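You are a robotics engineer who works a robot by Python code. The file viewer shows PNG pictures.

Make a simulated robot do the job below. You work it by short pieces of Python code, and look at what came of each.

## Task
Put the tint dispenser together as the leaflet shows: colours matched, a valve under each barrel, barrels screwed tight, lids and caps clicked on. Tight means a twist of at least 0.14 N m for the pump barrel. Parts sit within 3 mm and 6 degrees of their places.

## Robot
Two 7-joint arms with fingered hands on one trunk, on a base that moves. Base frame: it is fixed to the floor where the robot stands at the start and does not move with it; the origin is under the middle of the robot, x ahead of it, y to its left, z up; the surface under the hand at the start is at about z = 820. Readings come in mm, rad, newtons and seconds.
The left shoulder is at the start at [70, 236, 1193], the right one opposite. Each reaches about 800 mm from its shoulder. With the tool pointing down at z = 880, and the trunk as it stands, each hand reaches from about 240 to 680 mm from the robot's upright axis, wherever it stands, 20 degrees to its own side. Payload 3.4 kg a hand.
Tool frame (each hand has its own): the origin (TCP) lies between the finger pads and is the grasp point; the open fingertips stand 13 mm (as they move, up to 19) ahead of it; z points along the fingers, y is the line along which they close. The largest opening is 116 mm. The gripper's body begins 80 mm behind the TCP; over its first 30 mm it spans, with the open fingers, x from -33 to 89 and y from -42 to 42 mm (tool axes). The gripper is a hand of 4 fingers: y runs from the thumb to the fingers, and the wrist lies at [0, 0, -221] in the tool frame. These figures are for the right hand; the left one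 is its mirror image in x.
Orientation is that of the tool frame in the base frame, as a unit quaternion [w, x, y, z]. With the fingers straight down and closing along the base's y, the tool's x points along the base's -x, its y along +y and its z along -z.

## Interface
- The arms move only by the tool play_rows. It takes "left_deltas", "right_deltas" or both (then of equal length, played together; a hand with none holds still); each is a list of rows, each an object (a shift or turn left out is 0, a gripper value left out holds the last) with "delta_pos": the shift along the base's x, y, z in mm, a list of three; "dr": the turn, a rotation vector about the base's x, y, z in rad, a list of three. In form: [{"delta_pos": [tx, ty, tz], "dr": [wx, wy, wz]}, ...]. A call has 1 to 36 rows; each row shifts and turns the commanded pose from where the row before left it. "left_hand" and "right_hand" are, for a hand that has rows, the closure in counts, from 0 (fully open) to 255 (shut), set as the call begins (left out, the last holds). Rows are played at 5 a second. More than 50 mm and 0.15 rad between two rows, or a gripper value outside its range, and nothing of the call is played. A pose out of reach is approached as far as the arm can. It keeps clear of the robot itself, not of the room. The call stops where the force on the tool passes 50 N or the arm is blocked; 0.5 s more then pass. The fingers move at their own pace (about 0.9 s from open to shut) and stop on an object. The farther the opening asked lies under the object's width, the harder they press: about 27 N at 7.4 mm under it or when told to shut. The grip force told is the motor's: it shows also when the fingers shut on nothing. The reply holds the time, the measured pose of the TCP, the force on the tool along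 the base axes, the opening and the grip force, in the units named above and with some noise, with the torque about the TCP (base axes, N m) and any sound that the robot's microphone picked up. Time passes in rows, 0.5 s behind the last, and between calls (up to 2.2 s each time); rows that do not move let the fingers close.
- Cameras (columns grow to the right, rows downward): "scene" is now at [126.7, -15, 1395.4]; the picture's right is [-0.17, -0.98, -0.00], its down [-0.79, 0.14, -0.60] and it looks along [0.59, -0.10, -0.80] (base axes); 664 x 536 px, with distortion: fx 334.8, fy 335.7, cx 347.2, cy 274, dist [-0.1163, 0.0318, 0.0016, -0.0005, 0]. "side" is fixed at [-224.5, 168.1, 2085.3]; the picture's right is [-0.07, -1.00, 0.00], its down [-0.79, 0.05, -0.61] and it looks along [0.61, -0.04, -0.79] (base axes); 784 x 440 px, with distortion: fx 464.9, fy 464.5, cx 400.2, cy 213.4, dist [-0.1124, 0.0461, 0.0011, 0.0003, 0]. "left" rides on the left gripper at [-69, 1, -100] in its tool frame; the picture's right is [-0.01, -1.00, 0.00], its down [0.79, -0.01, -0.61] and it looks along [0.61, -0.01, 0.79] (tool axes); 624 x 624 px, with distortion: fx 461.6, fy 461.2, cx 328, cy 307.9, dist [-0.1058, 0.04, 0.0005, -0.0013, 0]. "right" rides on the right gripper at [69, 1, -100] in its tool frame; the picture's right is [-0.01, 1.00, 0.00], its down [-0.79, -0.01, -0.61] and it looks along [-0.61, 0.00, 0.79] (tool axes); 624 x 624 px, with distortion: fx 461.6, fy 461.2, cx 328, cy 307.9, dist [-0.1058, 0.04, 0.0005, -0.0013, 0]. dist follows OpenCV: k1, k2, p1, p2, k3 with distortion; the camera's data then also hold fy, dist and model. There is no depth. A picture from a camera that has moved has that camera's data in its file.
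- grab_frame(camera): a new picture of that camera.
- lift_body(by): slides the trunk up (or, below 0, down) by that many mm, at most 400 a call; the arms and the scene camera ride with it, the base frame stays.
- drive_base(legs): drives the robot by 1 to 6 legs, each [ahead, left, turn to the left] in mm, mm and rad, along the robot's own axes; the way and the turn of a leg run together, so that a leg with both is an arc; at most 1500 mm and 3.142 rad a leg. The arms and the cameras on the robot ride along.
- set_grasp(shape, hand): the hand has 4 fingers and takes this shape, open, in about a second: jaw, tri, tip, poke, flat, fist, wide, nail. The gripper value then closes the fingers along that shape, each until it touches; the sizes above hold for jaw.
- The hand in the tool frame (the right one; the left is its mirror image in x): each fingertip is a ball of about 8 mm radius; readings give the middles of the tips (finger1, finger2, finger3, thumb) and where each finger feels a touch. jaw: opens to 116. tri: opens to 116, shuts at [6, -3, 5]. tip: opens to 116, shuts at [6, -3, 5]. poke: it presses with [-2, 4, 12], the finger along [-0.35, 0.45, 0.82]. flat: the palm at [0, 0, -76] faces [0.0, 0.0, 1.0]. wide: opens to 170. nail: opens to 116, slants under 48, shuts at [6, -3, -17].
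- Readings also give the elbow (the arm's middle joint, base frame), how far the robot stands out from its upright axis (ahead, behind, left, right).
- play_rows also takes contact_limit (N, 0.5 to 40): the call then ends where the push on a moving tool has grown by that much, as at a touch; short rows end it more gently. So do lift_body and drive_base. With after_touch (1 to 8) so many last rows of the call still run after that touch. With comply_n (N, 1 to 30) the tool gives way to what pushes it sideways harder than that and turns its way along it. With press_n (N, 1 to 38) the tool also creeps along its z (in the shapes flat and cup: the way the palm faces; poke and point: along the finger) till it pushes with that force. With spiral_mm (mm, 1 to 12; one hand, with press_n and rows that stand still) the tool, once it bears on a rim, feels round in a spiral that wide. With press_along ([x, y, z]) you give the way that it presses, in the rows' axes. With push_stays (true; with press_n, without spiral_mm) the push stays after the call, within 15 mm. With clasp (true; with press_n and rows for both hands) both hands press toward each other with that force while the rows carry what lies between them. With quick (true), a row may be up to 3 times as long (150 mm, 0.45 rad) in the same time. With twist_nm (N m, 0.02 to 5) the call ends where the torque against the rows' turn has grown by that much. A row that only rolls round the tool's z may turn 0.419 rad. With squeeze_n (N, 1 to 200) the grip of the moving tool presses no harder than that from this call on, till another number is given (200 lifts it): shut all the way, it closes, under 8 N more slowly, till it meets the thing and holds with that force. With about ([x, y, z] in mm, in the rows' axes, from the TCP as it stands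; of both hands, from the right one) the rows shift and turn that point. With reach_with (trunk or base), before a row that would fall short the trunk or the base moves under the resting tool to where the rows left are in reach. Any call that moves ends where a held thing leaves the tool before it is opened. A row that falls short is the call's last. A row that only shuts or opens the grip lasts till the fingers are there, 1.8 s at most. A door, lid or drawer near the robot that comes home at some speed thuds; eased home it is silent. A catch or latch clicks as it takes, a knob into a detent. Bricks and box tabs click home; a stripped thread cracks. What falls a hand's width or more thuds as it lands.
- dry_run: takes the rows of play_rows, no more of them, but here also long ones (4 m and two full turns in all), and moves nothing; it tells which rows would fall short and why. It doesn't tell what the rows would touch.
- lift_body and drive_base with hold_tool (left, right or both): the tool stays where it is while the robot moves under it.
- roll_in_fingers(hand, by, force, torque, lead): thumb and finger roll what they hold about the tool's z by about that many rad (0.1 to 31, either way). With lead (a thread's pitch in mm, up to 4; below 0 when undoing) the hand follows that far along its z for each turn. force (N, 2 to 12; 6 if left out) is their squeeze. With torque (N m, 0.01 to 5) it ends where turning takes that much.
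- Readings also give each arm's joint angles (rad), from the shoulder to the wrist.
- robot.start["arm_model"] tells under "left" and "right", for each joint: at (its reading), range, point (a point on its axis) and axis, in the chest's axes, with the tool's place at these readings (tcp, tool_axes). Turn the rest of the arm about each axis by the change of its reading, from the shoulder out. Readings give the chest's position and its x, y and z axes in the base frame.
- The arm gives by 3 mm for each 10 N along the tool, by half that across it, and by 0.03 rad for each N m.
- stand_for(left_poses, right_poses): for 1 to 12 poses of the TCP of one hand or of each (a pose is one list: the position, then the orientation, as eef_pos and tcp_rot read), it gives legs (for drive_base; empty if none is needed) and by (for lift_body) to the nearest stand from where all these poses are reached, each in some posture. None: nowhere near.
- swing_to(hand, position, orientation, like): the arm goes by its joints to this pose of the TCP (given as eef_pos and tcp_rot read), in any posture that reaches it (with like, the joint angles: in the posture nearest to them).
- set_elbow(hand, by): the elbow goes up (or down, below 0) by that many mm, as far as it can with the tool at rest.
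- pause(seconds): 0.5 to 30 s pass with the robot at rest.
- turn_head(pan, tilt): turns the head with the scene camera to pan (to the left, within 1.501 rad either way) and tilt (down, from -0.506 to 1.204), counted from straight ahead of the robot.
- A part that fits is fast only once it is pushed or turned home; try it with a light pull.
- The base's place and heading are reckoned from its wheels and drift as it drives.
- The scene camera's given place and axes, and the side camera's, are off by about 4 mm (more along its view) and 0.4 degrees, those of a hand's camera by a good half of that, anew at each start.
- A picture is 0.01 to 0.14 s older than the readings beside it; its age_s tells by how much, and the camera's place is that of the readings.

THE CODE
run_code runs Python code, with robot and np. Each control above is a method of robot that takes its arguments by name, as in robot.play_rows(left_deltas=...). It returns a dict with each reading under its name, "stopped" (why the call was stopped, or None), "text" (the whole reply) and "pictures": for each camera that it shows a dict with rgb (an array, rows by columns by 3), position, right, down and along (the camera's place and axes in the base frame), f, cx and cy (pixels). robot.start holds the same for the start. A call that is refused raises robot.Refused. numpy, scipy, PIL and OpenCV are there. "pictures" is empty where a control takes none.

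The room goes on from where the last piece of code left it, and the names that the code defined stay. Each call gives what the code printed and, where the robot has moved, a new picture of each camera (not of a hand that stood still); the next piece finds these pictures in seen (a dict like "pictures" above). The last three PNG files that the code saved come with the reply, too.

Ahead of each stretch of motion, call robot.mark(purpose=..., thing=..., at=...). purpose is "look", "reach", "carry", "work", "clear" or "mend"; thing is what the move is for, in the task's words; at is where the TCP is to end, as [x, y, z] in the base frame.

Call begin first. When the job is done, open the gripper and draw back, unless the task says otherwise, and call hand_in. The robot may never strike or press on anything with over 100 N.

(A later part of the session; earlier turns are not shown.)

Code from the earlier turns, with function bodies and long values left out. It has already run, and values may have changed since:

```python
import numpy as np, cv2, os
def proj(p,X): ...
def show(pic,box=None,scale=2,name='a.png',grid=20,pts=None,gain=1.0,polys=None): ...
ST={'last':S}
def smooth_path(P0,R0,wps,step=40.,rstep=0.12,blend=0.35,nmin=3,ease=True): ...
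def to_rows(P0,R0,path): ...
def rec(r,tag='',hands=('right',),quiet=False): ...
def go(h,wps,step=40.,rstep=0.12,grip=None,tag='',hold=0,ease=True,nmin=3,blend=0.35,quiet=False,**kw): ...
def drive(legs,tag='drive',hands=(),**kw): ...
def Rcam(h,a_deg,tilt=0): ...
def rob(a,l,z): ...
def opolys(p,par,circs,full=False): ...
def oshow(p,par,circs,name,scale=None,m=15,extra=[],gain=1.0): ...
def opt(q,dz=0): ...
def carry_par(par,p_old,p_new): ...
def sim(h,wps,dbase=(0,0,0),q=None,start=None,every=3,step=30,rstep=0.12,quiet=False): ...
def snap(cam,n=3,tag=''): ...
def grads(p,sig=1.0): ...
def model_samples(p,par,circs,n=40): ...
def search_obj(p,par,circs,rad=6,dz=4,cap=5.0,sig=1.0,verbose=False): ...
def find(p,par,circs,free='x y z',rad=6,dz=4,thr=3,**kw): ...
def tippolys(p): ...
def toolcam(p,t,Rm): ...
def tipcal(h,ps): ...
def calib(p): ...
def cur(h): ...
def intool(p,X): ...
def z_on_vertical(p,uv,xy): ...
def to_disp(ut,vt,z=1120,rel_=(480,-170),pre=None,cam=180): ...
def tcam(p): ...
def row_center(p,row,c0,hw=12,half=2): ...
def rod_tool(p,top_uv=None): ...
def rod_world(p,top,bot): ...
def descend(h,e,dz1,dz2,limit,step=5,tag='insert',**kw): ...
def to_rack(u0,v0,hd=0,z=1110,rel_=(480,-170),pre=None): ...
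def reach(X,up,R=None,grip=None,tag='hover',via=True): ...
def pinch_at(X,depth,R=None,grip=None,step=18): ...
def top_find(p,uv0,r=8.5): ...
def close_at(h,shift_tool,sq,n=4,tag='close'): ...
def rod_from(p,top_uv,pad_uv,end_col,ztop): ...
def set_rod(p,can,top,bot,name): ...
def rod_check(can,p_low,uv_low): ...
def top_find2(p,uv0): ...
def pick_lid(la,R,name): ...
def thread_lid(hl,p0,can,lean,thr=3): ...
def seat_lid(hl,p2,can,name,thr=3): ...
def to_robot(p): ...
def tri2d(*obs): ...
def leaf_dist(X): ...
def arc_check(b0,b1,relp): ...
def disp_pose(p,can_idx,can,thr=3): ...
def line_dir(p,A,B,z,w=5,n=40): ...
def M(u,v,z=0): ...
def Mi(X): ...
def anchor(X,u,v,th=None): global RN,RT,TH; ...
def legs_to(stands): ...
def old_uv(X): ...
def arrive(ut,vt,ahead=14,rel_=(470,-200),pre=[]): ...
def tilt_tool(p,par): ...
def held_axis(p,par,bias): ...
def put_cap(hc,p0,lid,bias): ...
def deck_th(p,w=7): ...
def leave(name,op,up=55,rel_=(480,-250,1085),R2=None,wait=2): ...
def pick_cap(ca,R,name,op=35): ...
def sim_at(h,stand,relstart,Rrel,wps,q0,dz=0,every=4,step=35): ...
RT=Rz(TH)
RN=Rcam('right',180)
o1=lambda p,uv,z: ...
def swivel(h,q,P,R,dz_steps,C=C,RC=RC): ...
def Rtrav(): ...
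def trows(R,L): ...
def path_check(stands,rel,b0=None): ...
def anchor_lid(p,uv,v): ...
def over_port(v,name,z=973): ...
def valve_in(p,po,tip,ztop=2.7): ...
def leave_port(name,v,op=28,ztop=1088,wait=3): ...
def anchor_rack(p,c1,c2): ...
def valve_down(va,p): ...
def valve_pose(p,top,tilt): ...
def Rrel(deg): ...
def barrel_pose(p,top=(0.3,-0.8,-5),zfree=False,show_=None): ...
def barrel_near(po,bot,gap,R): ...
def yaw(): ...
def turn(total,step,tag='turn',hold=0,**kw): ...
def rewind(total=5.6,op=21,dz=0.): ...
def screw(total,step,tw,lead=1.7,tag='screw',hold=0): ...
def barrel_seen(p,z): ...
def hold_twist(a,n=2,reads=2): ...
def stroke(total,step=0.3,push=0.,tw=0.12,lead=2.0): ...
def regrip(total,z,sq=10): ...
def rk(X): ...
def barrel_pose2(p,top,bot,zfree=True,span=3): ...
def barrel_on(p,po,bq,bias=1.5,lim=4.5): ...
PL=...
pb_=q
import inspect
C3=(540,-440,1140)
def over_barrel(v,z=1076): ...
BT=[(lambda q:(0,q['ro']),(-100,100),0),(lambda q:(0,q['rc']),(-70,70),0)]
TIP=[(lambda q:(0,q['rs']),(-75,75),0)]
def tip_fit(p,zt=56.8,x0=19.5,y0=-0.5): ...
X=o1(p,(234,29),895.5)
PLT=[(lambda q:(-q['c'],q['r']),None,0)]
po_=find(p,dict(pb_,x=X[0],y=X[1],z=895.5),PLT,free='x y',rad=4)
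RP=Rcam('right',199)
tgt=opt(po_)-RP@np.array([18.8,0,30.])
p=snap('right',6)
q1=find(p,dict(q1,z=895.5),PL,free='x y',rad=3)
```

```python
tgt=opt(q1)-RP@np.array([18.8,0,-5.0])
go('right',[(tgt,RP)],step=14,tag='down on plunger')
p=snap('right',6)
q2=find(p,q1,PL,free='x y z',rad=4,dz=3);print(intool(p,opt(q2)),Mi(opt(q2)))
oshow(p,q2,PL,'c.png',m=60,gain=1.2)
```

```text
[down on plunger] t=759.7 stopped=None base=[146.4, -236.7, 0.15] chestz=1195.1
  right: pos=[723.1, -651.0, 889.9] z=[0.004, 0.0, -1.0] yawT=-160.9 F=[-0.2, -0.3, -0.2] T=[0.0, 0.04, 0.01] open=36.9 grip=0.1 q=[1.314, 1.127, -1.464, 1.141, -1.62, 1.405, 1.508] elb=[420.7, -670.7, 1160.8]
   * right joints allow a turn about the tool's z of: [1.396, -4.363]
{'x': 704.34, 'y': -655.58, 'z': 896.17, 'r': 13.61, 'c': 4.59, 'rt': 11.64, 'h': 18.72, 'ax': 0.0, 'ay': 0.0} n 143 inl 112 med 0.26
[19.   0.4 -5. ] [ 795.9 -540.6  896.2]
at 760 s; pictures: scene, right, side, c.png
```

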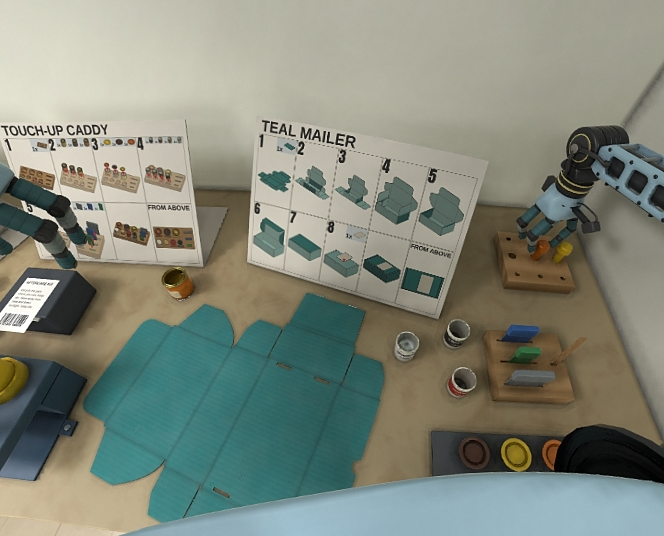

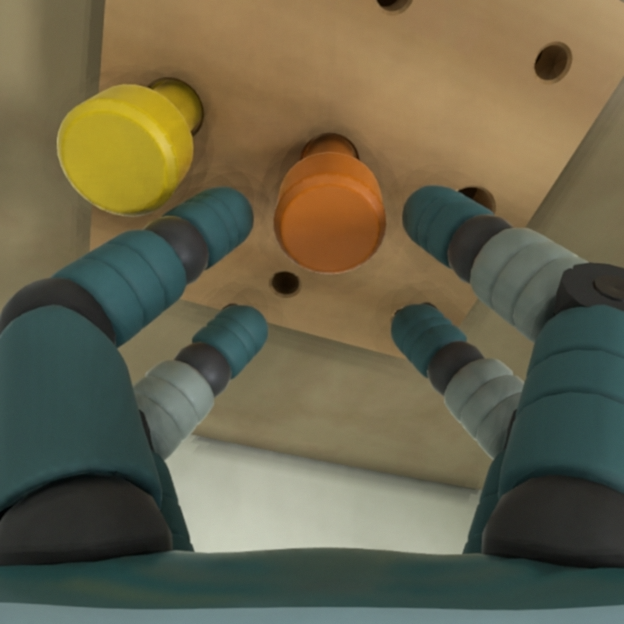

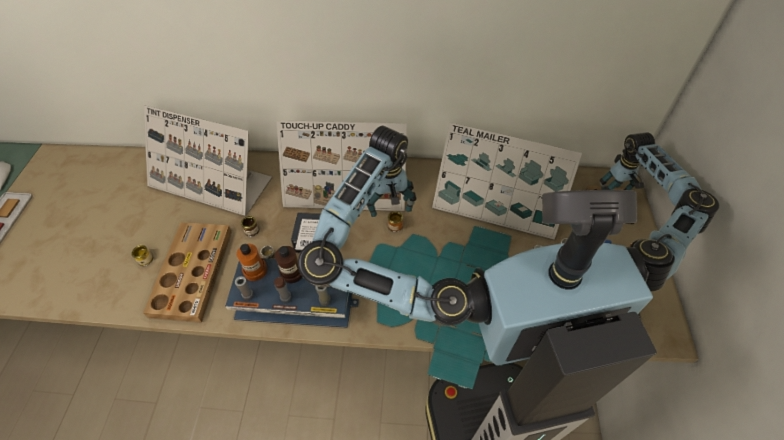

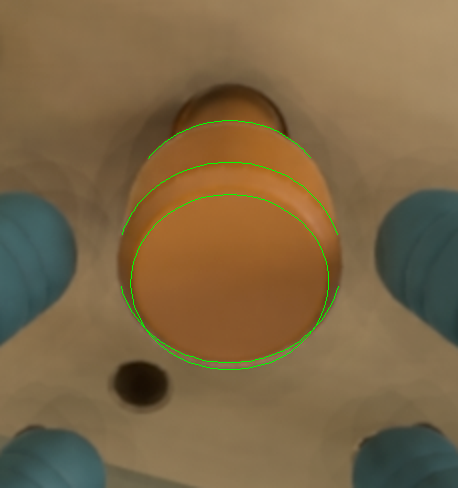

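```python
def pinch_lift(q2,shift,name,v):
    r=close_at('right',shift,7,n=5)
    tc=r.get('right_touch');p=snap('right',4)
    q3=find(p,q2,PL,free='x y z',rad=3,dz=2);it=intool(p,opt(q3));print(it,tc)
    if not(tc and tc[0] and tc[3] and abs(it[0]-18.6)<1.5): print('check');return p,q3
    robot.mark(purpose='carry',thing=name,at=[float(x) for x in M(347,v,1008)])
    P,R=cur('right')
    rows=[{'delta_pos':[0,0,d]} for d in (3,5,7,10,16)]
    P1=P+[0,0,41]
    rows+=to_rows(P1,R,smooth_path(P1,R,[(P1+[0,0,50],R),(rob(*C3),Rtrav())],38,0.12))
    print([round(float(np.linalg.norm(x['delta_pos']))) for x in rows])
    rec(robot.play_rows(right_deltas=rows),'lift',('right',))
    p2=snap('right',6);q4=find(p2,carry_par(q3,p,p2),PL,free='x y z',rad=3,dz=2);print(intool(p2,opt(q4)))
    return p2,q4
p_hold,pb_hold=pinch_lift(q2,(0.3,0.2,0.7),'orange plunger',605)
t=tip_fit(p_hold,zt=intool(p_hold,opt(pb_hold))[2]+63.3)
oshow(p_hold,pb_hold,PL,'c.png',m=60,extra=opolys(p_hold,t,TIP))
```

```text
[close] t=761.8 stopped=None base=[146.4, -236.7, 0.15] chestz=1195.1
  right: pos=[723.3, -653.0, 889.3] z=[0.004, 0.0, -1.0] yawT=-160.9 F=[-0.3, -0.8, 0.0] T=[-0.02, 0.03, 0.03] open=16.0 grip=6.6 q=[1.312, 1.129, -1.464, 1.147, -1.62, 1.403, 1.511] elb=[420.7, -670.7, 1160.8]
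   * left_mean force: [0.12, -0.01, -0.02]
   * right_mean force: [-0.05, 0.12, -0.18]
   * right_touch: [[19.0, 14.9, 3.8], -, -, [17.4, -10.9, 3.5]]
   * right joints allow a turn about the tool's z of: [1.396, -4.363]
{'x': 703.67, 'y': -655.28, 'z': 896.72, 'r': 13.61, 'c': 4.59, 'rt': 11.64, 'h': 18.72, 'ax': 0.0, 'ay': 0.0} n 150 inl 108 med 0.37
[19.2  1.9 -6.9] [[19.0, 14.9, 3.8], None, None, [17.4, -10.9, 3.5]]
[3, 5, 7, 10, 16, 12, 25, 36, 37, 37, 37, 25, 12]
[lift] t=765.0 stopped=None base=[146.4, -236.7, 0.15] chestz=1195.0
  right: pos=[746.9, -590.5, 1138.4] z=[-0.002, 0.002, -1.0] yawT=-165.2 F=[0.2, -0.4, -0.3] T=[0.02, 0.0, -0.02] open=15.9 grip=7.4 q=[1.81, 0.881, -1.374, 0.955, -1.669, 1.969, 1.642] elb=[460.7, -624.2, 1247.6]
   * right_touch: [[19.3, 14.4, 4.2], -, -, [17.8, -11.9, 4.4]]
   * right joints allow a turn about the tool's z of: [1.222, -4.538]
{'x': 727.88, 'y': -591.33, 'z': 1145.95, 'r': 13.61, 'c': 4.59, 'rt': 11.64, 'h': 18.72, 'ax': 0.59, 'ay': -0.13} n 149 inl 93 med 0.55
[19.   1.8 -6.6]
{'x': 727.3, 'y': -592.99, 'z': 1082.64, 'rs': 7.5} n 48 inl 48 med 0.1
tip [19.7  0.1 56.7] [ 811.9 -475.9 1082.6]
at 765 s; pictures: scene, right, side, c.png
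```

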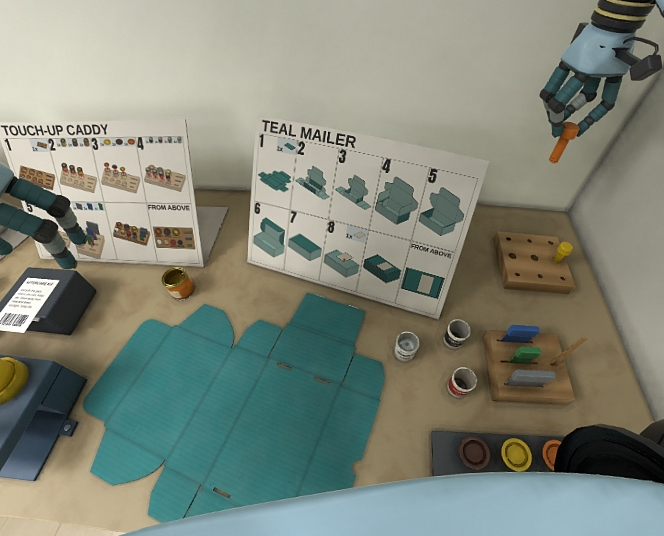

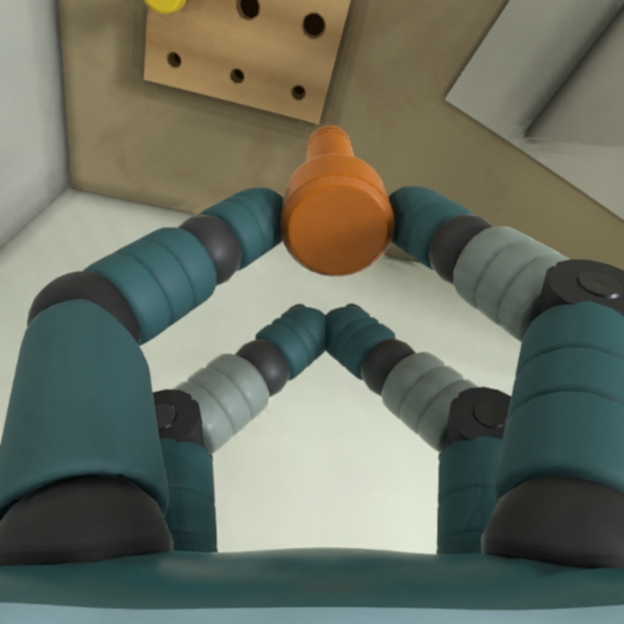

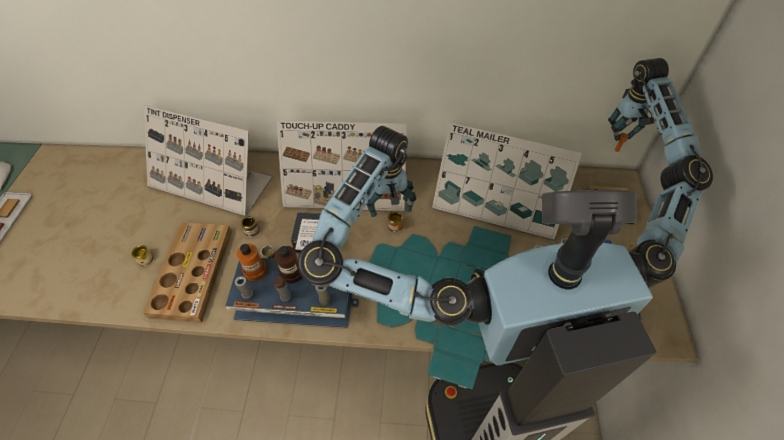

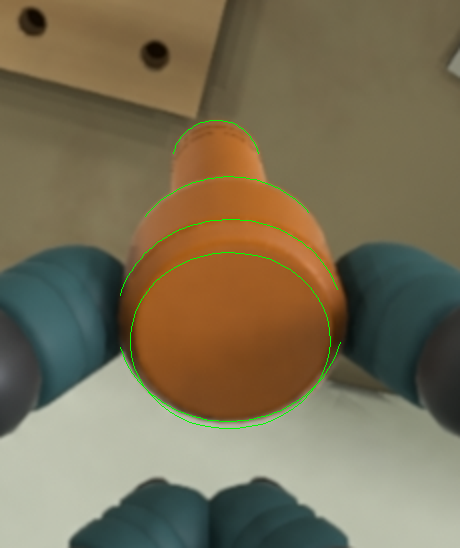

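```python
drive(legs_to([(90,-110,0.06),(-110,915,0)]),hands=('right',))
p=snap('right',6);show(p,(0,0,624,300),2,'a.png',grid=40,pts=[proj(p,M(411,v,1008.7)) for v in (605,495,385)])
print(Mi(cur('right')[0]))
```

```text
[drive] t=771.3 stopped=None base=[-43.4, 916.0, -0.107] chestz=1194.9
  right: pos=[451.5, 423.5, 1140.6] z=[0.002, -0.0, -1.0] yawT=180.1 F=[-0.3, 0.4, -0.1] T=[-0.04, -0.02, 0.03] open=15.4 grip=7.3 q=[1.808, 0.881, -1.374, 0.956, -1.667, 1.969, 1.646] elb=[169.4, 462.0, 1246.4]
   * right_touch: [[19.2, 14.9, 3.8], -, -, [17.8, -11.6, 3.3]]
[ 426.3  504.6 1139.8]
at 771 s; pictures: scene, right, left, side, a.png
```

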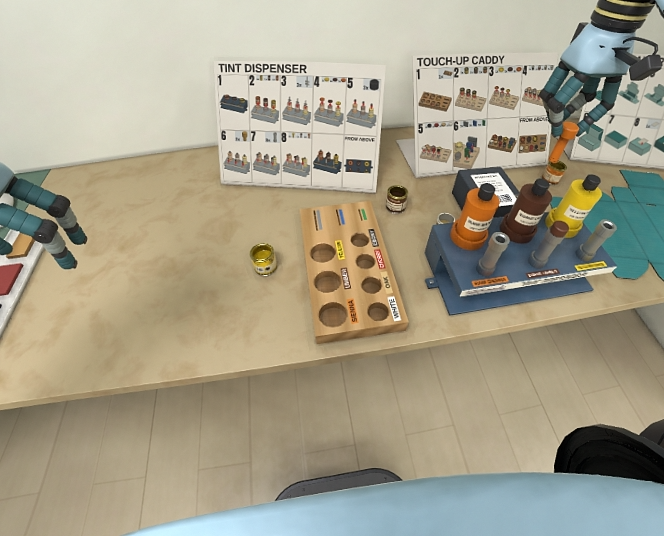

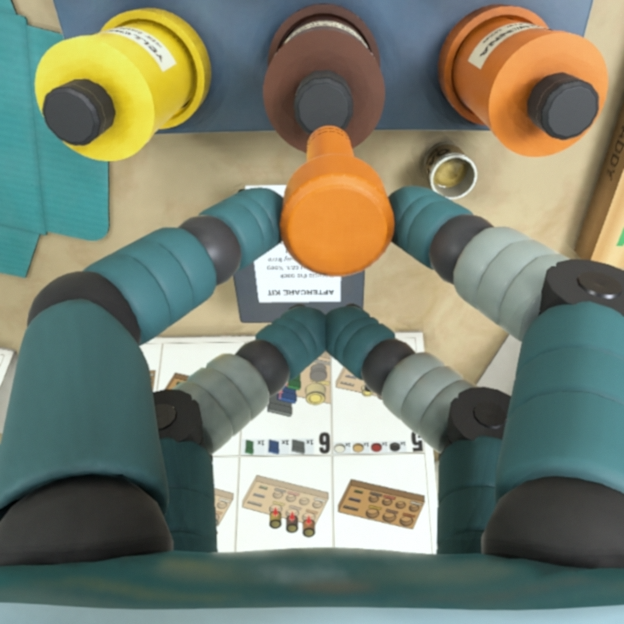

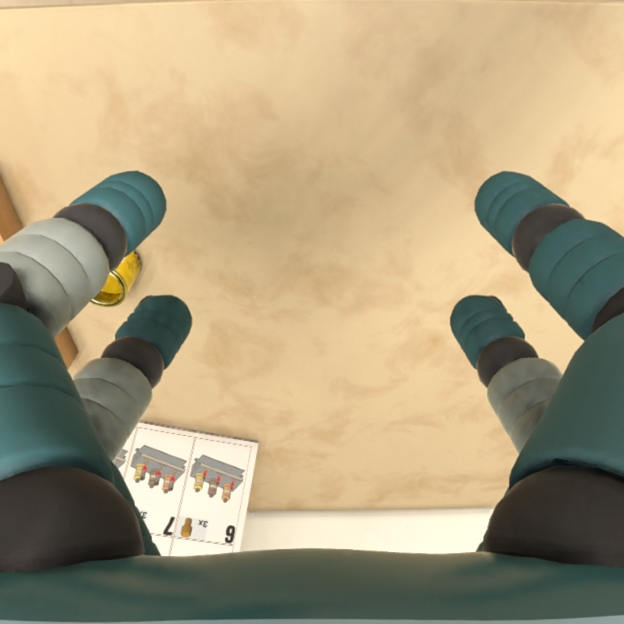

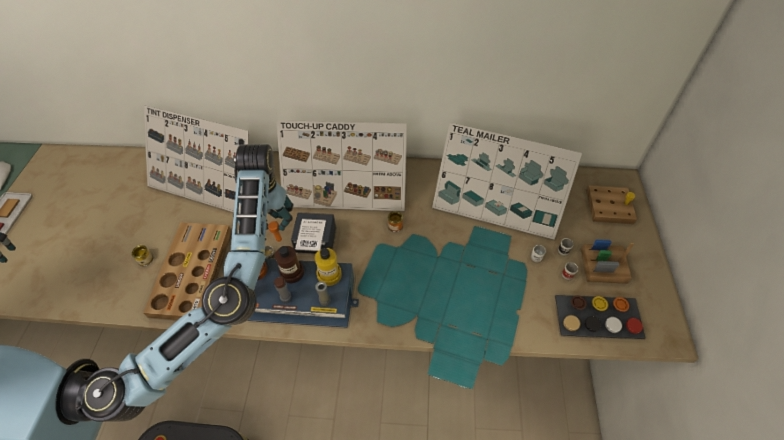

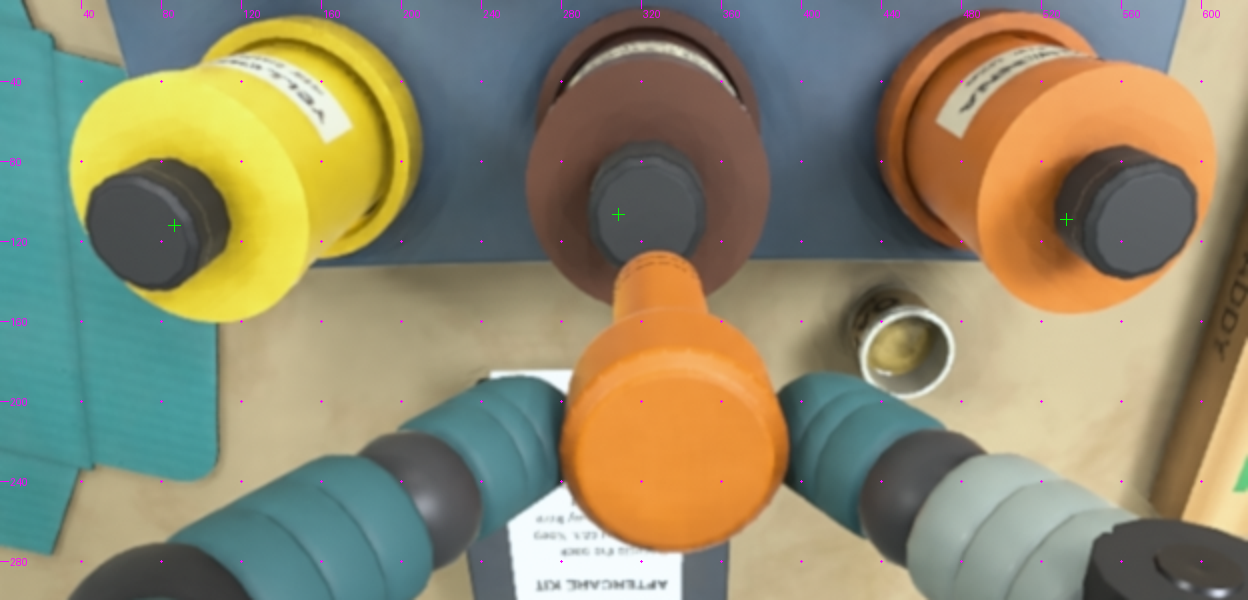

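```python
lb=anchor_lid(p,(548,94),605)
print(Mi(o1(p,(324,94),1008.7)),Mi(o1(p,(94,98),1008.7)))
o=sim('right',[(M(352,595,1122),RN),(M(346.5,605,1076),RN),(M(347,605,1005),RN)])
```

```text
{'x': 442.16, 'y': 531.49, 'z': 1008.7, 'r': 29.3} n 43 inl 32 med 0.3
anchor shift [-5.4  5.7  0. ] TH -0.1095
deck edge u 455.3 dth deg 0.37 n 51 span 221
anchor shift [ 3.9 -2.7  0. ] TH -0.103
[ 409.9  496.8 1008.7] [ 408.5  385.  1008.7]
r [ 399.5  474.8 1138.5] [1.8, 0.9, -1.37, 0.99, -1.66, 1.97, 1.67] elbow [ 117.3  476.6 1245.3] 0.0
r [ 354.1  530.2 1128.3] [1.74, 1.06, -1.32, 1.44, -1.53, 1.97, 1.97] elbow [  86.1  448.2 1229.9] 0.0
r [ 322.1  571.5 1086. ] [1.65, 1.15, -1.33, 1.73, -1.48, 1.87, 2.16] elbow [  66.4  434.1 1214.3] 0.0
r [ 321.1  574.2 1014. ] [1.53, 1.2, -1.4, 1.8, -1.55, 1.7, 2.17] elbow [  56.5  428.  1195.7] 0.0
r [ 321.1  574.2 1005. ] [1.51, 1.2, -1.41, 1.8, -1.56, 1.68, 2.17] elbow [  55.8  427.7 1193.5] 0.0
at 771 s; pictures: none, as the robot has not moved
```

```python
def over_barrel(v,z=1076):
    v0=Mi(cur('right')[0])[1]
    go('right',[(M(353,v+(v0-v)*0.1,1120),RN),(M(347.3,v,z),RN)],step=32,tag='over barrel')
    p=snap('right',6);X=M(328,v,997.5)
    bb=find(p,dict(x=X[0],y=X[1],z=997.5,ro=14.85,rc=9.93),BT,free='x y',rad=5);print('barrel',Mi(opt(bb)),intool(p,opt(bb)))
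    ph=find(p,carry_par(pb_hold,p_hold,p),PL,free='x y z',rad=3,dz=2);print('head',intool(p,opt(ph)))
    t=tip_fit(p,zt=intool(p_hold,opt(pb_hold))[2]+63.3)
    show(p,(270,70,390,200),6,'a.png',grid=10,polys=opolys(p,bb,BT)+opolys(p,t,TIP))
    return p,bb,ph,t
p,bb,ph,t=over_barrel(605)
```

```text
[over barrel] t=773.5 stopped=None base=[-43.4, 915.7, -0.107] chestz=1195.7
  right: pos=[378.8, 538.3, 1075.6] z=[0.0, 0.002, -1.0] yawT=180.2 F=[0.1, 0.1, 0.8] T=[0.02, 0.01, -0.01] open=15.4 grip=7.4 q=[1.691, 1.171, -1.401, 1.77, -1.466, 1.833, 2.183] elb=[104.3, 420.1, 1217.0]
   * right_touch: [[18.8, 15.2, 3.6], -, -, [17.6, -12.1, 4.5]]
   * right joints allow a turn about the tool's z of: [0.698, -5.061]
{'x': 359.83, 'y': 541.91, 'z': 997.5, 'ro': 14.85, 'rc': 9.93} n 96 inl 89 med 0.26
barrel [328.  606.9 997.5] [18.7  1.9 78.3]
{'x': 359.68, 'y': 541.64, 'z': 1082.77, 'r': 13.61, 'c': 4.59, 'rt': 11.64, 'h': 18.72, 'ax': 0.45, 'ay': -0.32} n 150 inl 73 med 0.73
head [18.9  1.8 -7. ]
{'x': 358.99, 'y': 540.29, 'z': 1019.03, 'rs': 7.5} n 48 inl 48 med 0.08
tip [19.4  0.3 56.7] [ 327.4  605.2 1019. ]
at 774 s; pictures: scene, right, side, a.png
```

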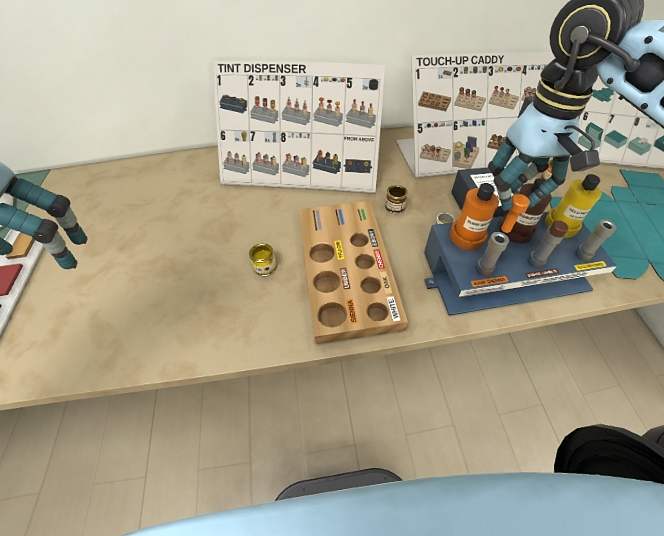

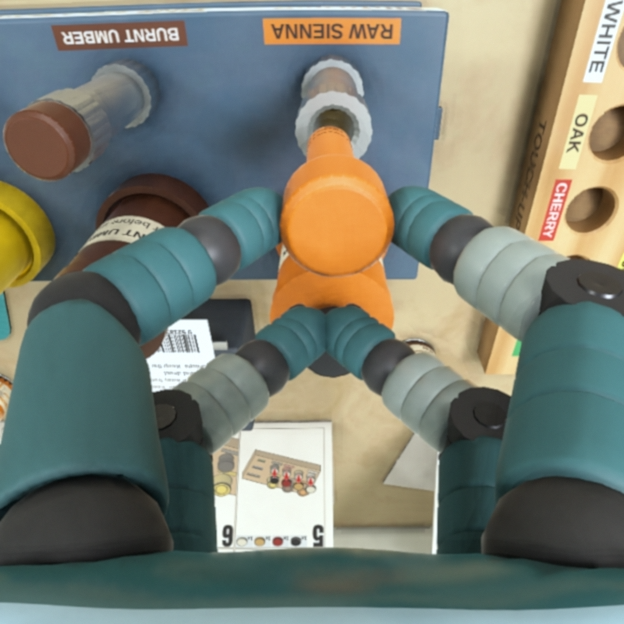

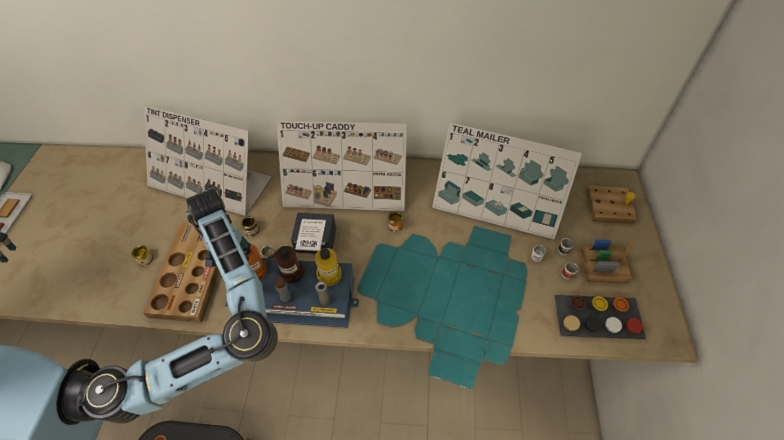

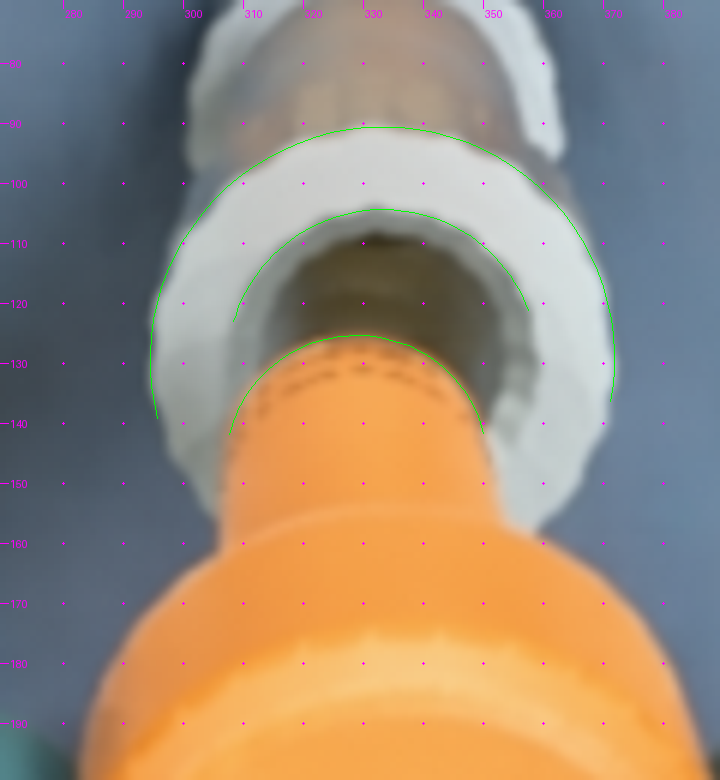

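```python
def insert(p,bb,ph,t):
    P,R=cur('right');B=intool(p,opt(bb));T_=intool(p,opt(t));H=intool(p,opt(ph))
    e=B-T_;e2=(T_-H)*0.7;g=e[2]
    L=[(e[0]/2,e[1]/2,4),(e[0]/2,e[1]/2,5)]+[(0,0,(g-9)/3)]*3+[(0,0,3),(0,0,4)]+[(e2[0]/6,e2[1]/6,5)]*6+[(0,0,4),(0,0,3),(0,0,3)]+[(0,0,2)]*4
    r=rec(robot.play_rows(right_deltas=trows(R,L),contact_limit=4),'insert',('right',))
    p=snap('right',6)
    ph2=find(p,carry_par(pb_hold,p_hold,p),PL,free='x y z',rad=3,dz=3);print('head',intool(p,opt(ph2)),Mi(opt(ph2)))
    show(p,(265,120,395,230),6,'a.png',grid=0,polys=opolys(p,bb,BT)[:1])
    s=snap('scene',6);u=proj(s,opt(bb));show(s,(u[0]-35,u[1]-35,u[0]+35,u[1]+35),8,'b.png',grid=0,gain=1.2)
    return p,ph2
p,ph2=insert(p,bb,ph,t)
```

```text
[insert] t=778.0 stopped=stopped in row 20 (right hand): the force on the tool changed by as much as was asked; the commanded pose now lies on the row's line, as far along as the tool got base=[-43.4, 915.6, -0.107] chestz=1195.6
  right: pos=[379.0, 538.7, 1005.1] z=[0.0, 0.004, -1.0] yawT=180.2 F=[-0.9, 0.7, 2.1] T=[0.01, 0.04, -0.04] open=16.9 grip=6.4 q=[1.555, 1.206, -1.454, 1.819, -1.548, 1.669, 2.18] elb=[101.3, 415.8, 1196.1]
   * right_touch: [[19.5, 15.9, 4.5], -, -, [17.8, -11.1, 3.6]]
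   * right joints allow a turn about the tool's z of: [0.698, -5.061]
   * stopped in row 20 (right hand): the force on the tool changed by as much as was asked; the commanded pose now lies on the row's line, as far along as the tool got
{'x': 361.2, 'y': 542.3, 'z': 1010.41, 'r': 13.61, 'c': 4.59, 'rt': 11.64, 'h': 18.72, 'ax': 0.5, 'ay': -0.65} n 134 inl 89 med 0.43
head [18.   2.1 -4.8] [ 329.4  607.4 1010.4]
at 778 s; pictures: scene, right, side, a.png, b.png
```

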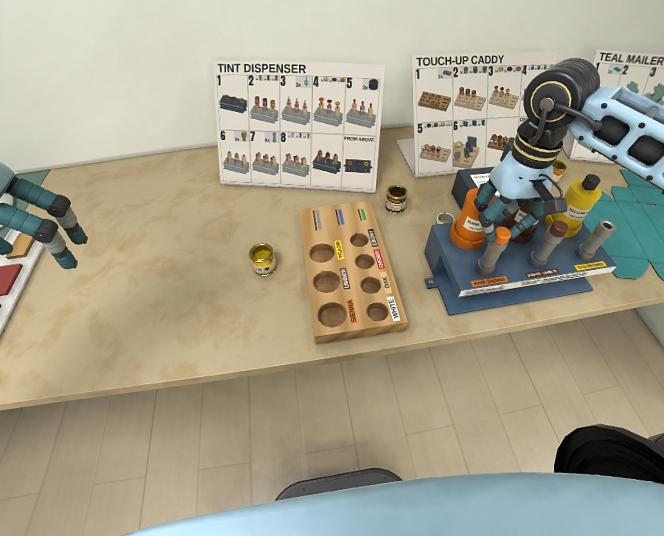

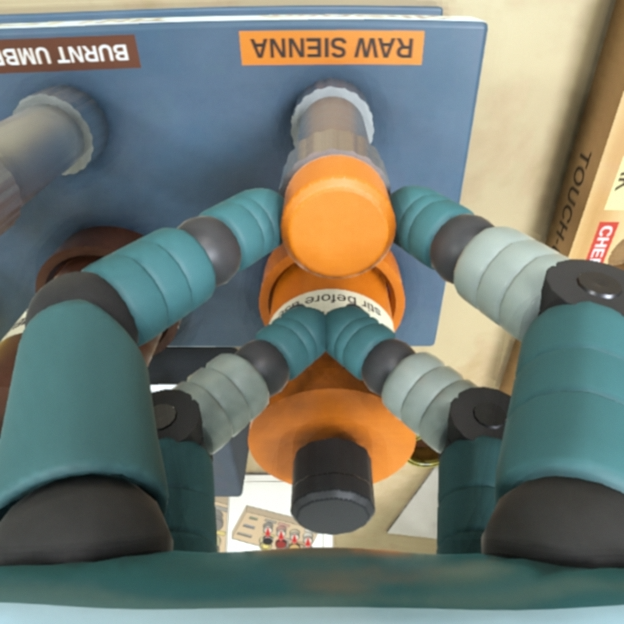

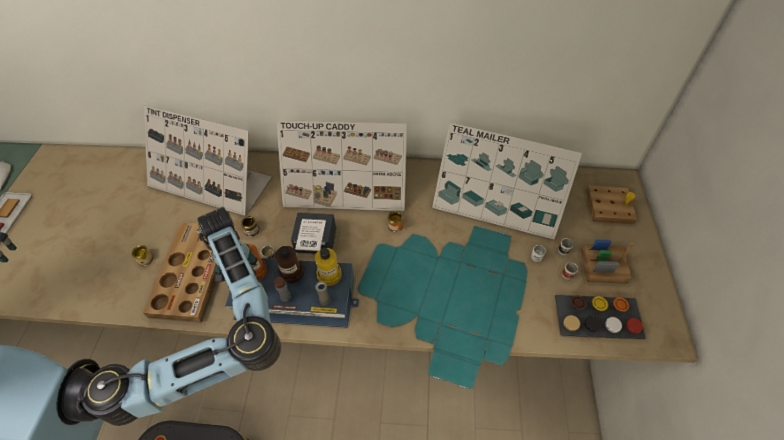

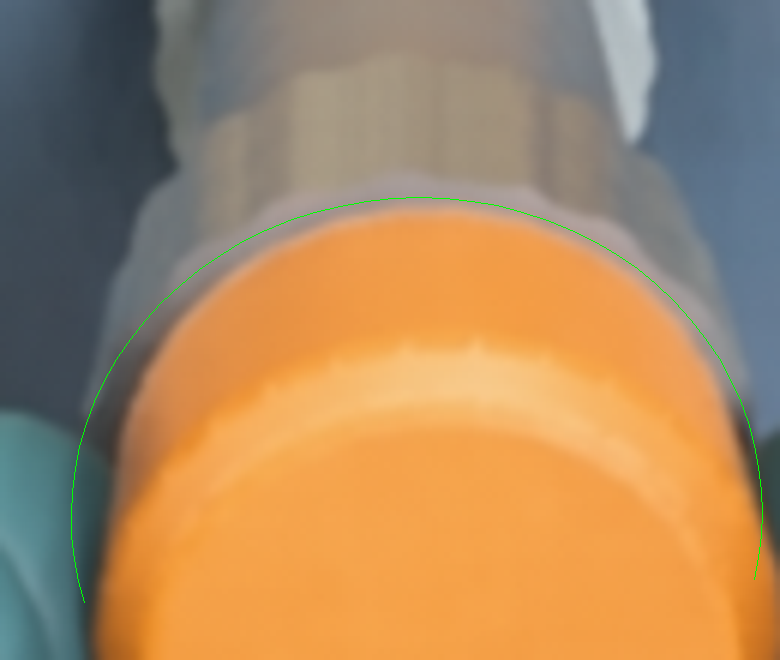

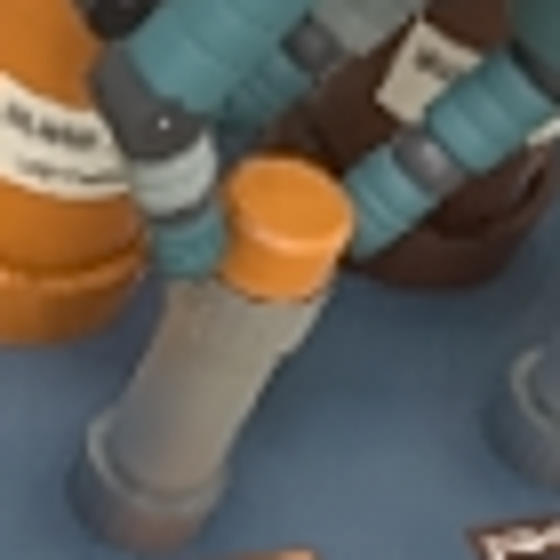

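```python
leave_port('orange plunger',605,op=37,ztop=1085,wait=3)
robot.mark(purpose='reach',thing='yellow plunger',at=[float(x) for x in M(814,-585,890)])
drive(legs_to([(90,-110,0.06),(190,-183,0.25)]),hands=('right',))
p=snap('right',6);print(Mi(cur('right')[0]))
show(p,(40,0,440,200),3,'a.png',grid=20,pts=[proj(p,M(866.9,-470.3,848.7)),proj(p,M(867.3,-613.3,848.7))])
```

```text
[release] t=781.4 stopped=None base=[-43.4, 915.7, -0.107] chestz=1195.7
  right: pos=[441.6, 421.3, 1094.9] z=[-0.0, -0.002, -1.0] yawT=179.7 F=[0.3, 0.3, -0.4] T=[0.0, 0.01, -0.01] open=36.7 grip=0.2 q=[1.71, 0.99, -1.377, 1.122, -1.639, 1.885, 1.703] elb=[149.0, 446.2, 1224.6]
   * right joints allow a turn about the tool's z of: [1.222, -4.712]
[drive] t=788.4 stopped=None base=[142.4, -238.1, 0.159] chestz=1196.0
  right: pos=[743.1, -590.5, 1092.1] z=[-0.002, -0.004, -1.0] yawT=-165.0 F=[0.2, 0.0, -0.1] T=[0.0, 0.0, 0.0] open=36.7 grip=0.1 q=[1.71, 0.99, -1.377, 1.122, -1.641, 1.881, 1.705] elb=[451.6, -643.1, 1225.6]
[ 825.1 -479.5 1092.8]
at 788 s; pictures: scene, right, left, side, a.png
```

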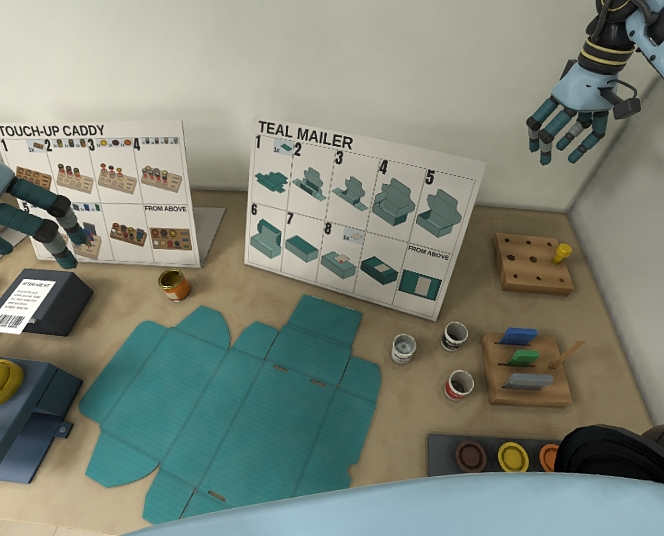

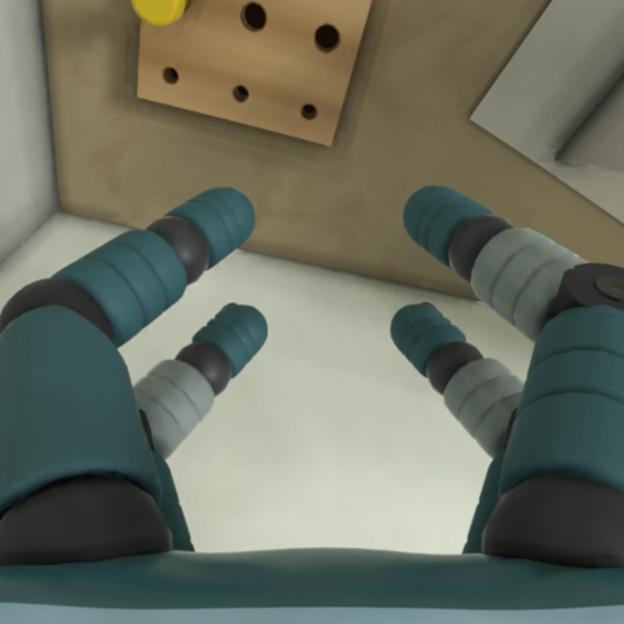

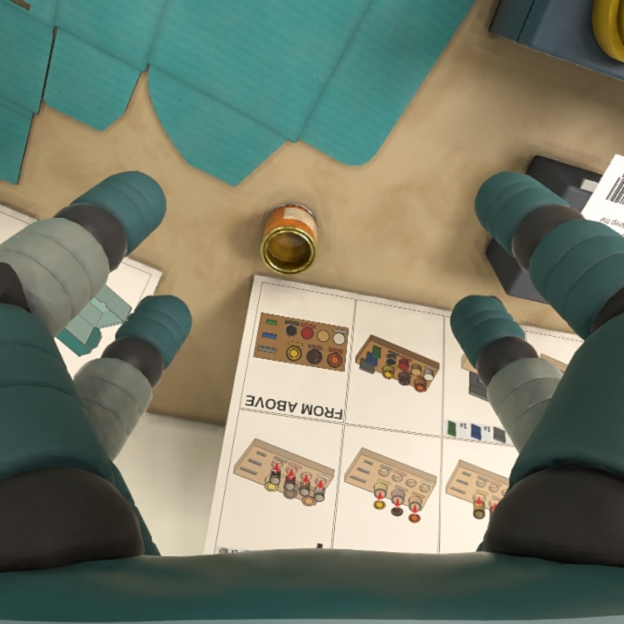

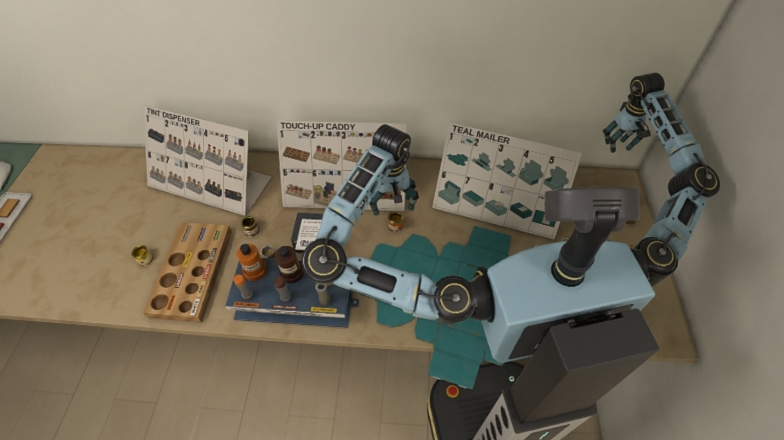

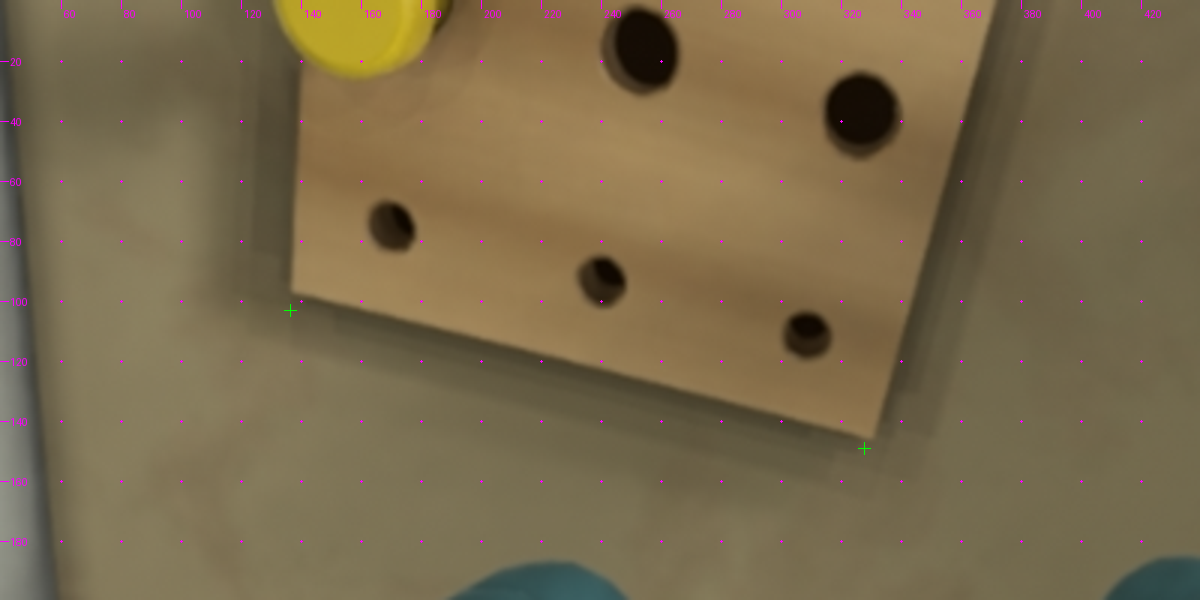

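```python
anchor_rack(p,(331,145.3),(136.7,96.5))
X=M(796,-590.5,895.5)
py_=find(p,dict(pb_,x=X[0],y=X[1],z=895.5),PLT,free='x y',rad=4);print(Mi(opt(py_)))
RP=Rcam('right',191)
tgt=opt(py_)-RP@np.array([18.8,0,30.])
o=sim('right',[(tgt+[0,0,40],RP),(tgt,RP),(tgt-[0,0,36],RP)],quiet=True)
ev=min(Mi(x[1][3])[1] for x in o);print('elbow v',ev,'err',max(x[2] for x in o),Mi(tgt))
assert ev>-625 and abs(Mi(opt(py_))[1]+590)<5
robot.mark(purpose='reach',thing='yellow plunger',at=[float(x) for x in tgt-[0,0,36]])
go('right',[(tgt+[0,0,40],RP),(tgt,RP)],step=38,tag='hover')
p=snap('right',6)
q1=find(p,py_,PL,free='x y z',rad=5,dz=2);print(intool(p,opt(q1)),Mi(opt(q1)))
q1=find(p,dict(q1,z=895.5),PL,free='x y',rad=3);print(intool(p,opt(q1)),Mi(opt(q1)))
oshow(p,q1,PL,'a.png',m=50,gain=1.0)
```

```text
rack edge [ 863.6 -468.6  848.7] [ 862.7 -613.1  848.7]
anchor shift [-3.9  0.9  0. ] TH -0.103
base [ 195.9 -192.2    0. ]
{'x': 698.62, 'y': -697.48, 'z': 895.5, 'r': 13.61, 'c': 4.59, 'rt': 11.64, 'h': 18.72, 'ax': 0.0, 'ay': 0.0} n 18 inl 13 med 0.26
[ 796.5 -592.   895.5]
elbow v -604.7898888165747 err 0.009158554047286497 [ 814.9 -588.4  925.5]
[hover] t=790.6 stopped=None base=[142.4, -238.1, 0.159] chestz=1194.0
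  right: pos=[715.7, -695.5, 926.6] z=[-0.002, -0.0, -1.0] yawT=-168.9 F=[-0.9, 0.0, -0.6] T=[-0.04, -0.01, -0.04] open=36.7 grip=0.0 q=[1.367, 1.206, -1.431, 1.105, -1.611, 1.491, 1.536] elb=[406.7, -683.1, 1172.7]
   * right joints allow a turn about the tool's z of: [1.396, -4.538]
{'x': 698.73, 'y': -694.91, 'z': 895.45, 'r': 13.61, 'c': 4.59, 'rt': 11.64, 'h': 18.72, 'ax': 0.0, 'ay': 0.0} n 153 inl 102 med 0.49
[16.2  1.3 31.5] [ 796.3 -589.4  895.5]
{'x': 698.72, 'y': -694.91, 'z': 895.5, 'r': 13.61, 'c': 4.59, 'rt': 11.64, 'h': 18.72, 'ax': 0.0, 'ay': 0.0} n 154 inl 102 med 0.48
[16.2  1.3 31.5] [ 796.3 -589.4  895.5]
at 791 s; pictures: scene, right, side, a.png
```

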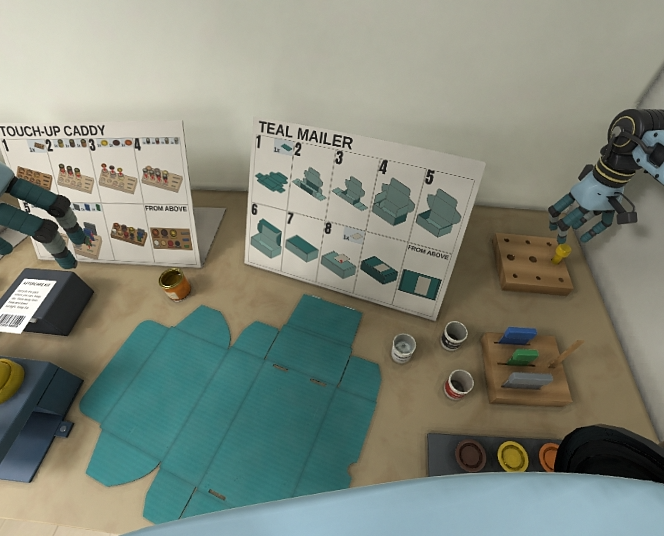

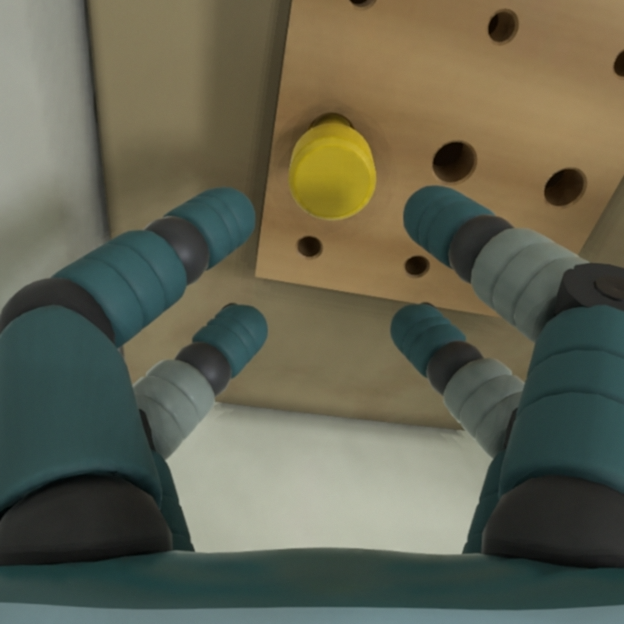

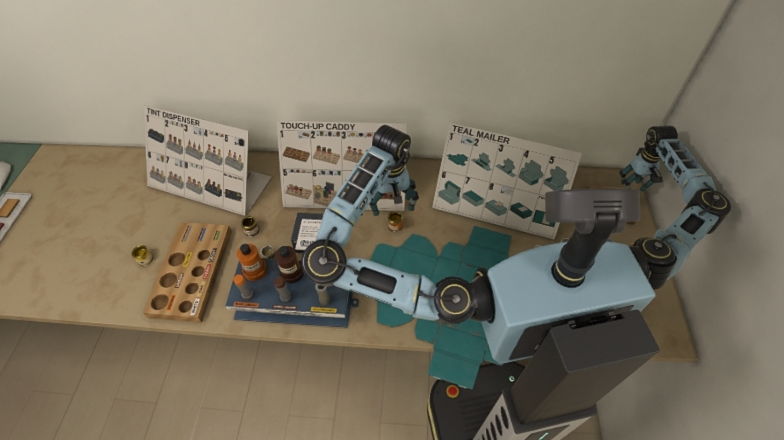

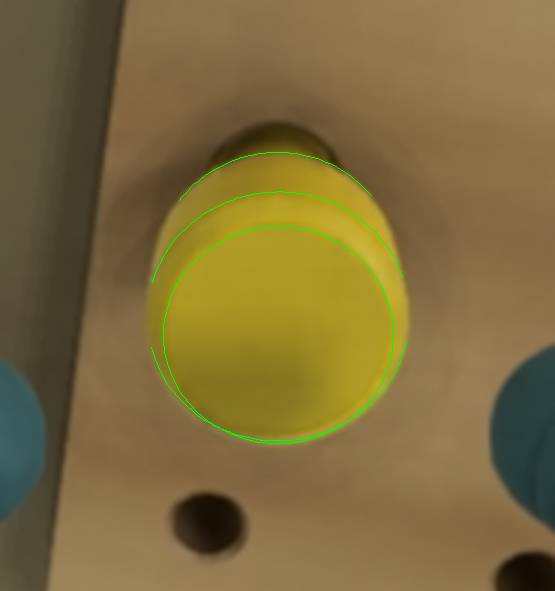

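```python
tgt=opt(q1)-RP@np.array([18.6,0,-5.3])
go('right',[(tgt,RP)],step=14,tag='down on plunger')
p=snap('right',6)
q2=find(p,q1,PL,free='x y z',rad=4,dz=3);print(intool(p,opt(q2)),Mi(opt(q2)))
oshow(p,q2,PL,'c.png',m=60)
```

```text
[down on plunger] t=792.0 stopped=None base=[142.4, -238.1, 0.159] chestz=1194.0
  right: pos=[718.6, -694.9, 889.2] z=[0.0, 0.0, -1.0] yawT=-168.9 F=[0.3, 0.1, 0.8] T=[-0.03, -0.02, 0.02] open=36.7 grip=0.0 q=[1.295, 1.169, -1.443, 1.054, -1.599, 1.405, 1.522] elb=[414.2, -678.6, 1161.2]
   * right joints allow a turn about the tool's z of: [1.396, -4.538]
{'x': 698.8, 'y': -695.93, 'z': 894.83, 'r': 13.61, 'c': 4.59, 'rt': 11.64, 'h': 18.72, 'ax': 0.0, 'ay': 0.0} n 148 inl 110 med 0.4
[18.9  0.1 -5.6] [ 796.5 -590.4  894.8]
at 792 s; pictures: scene, right, side, c.png
```

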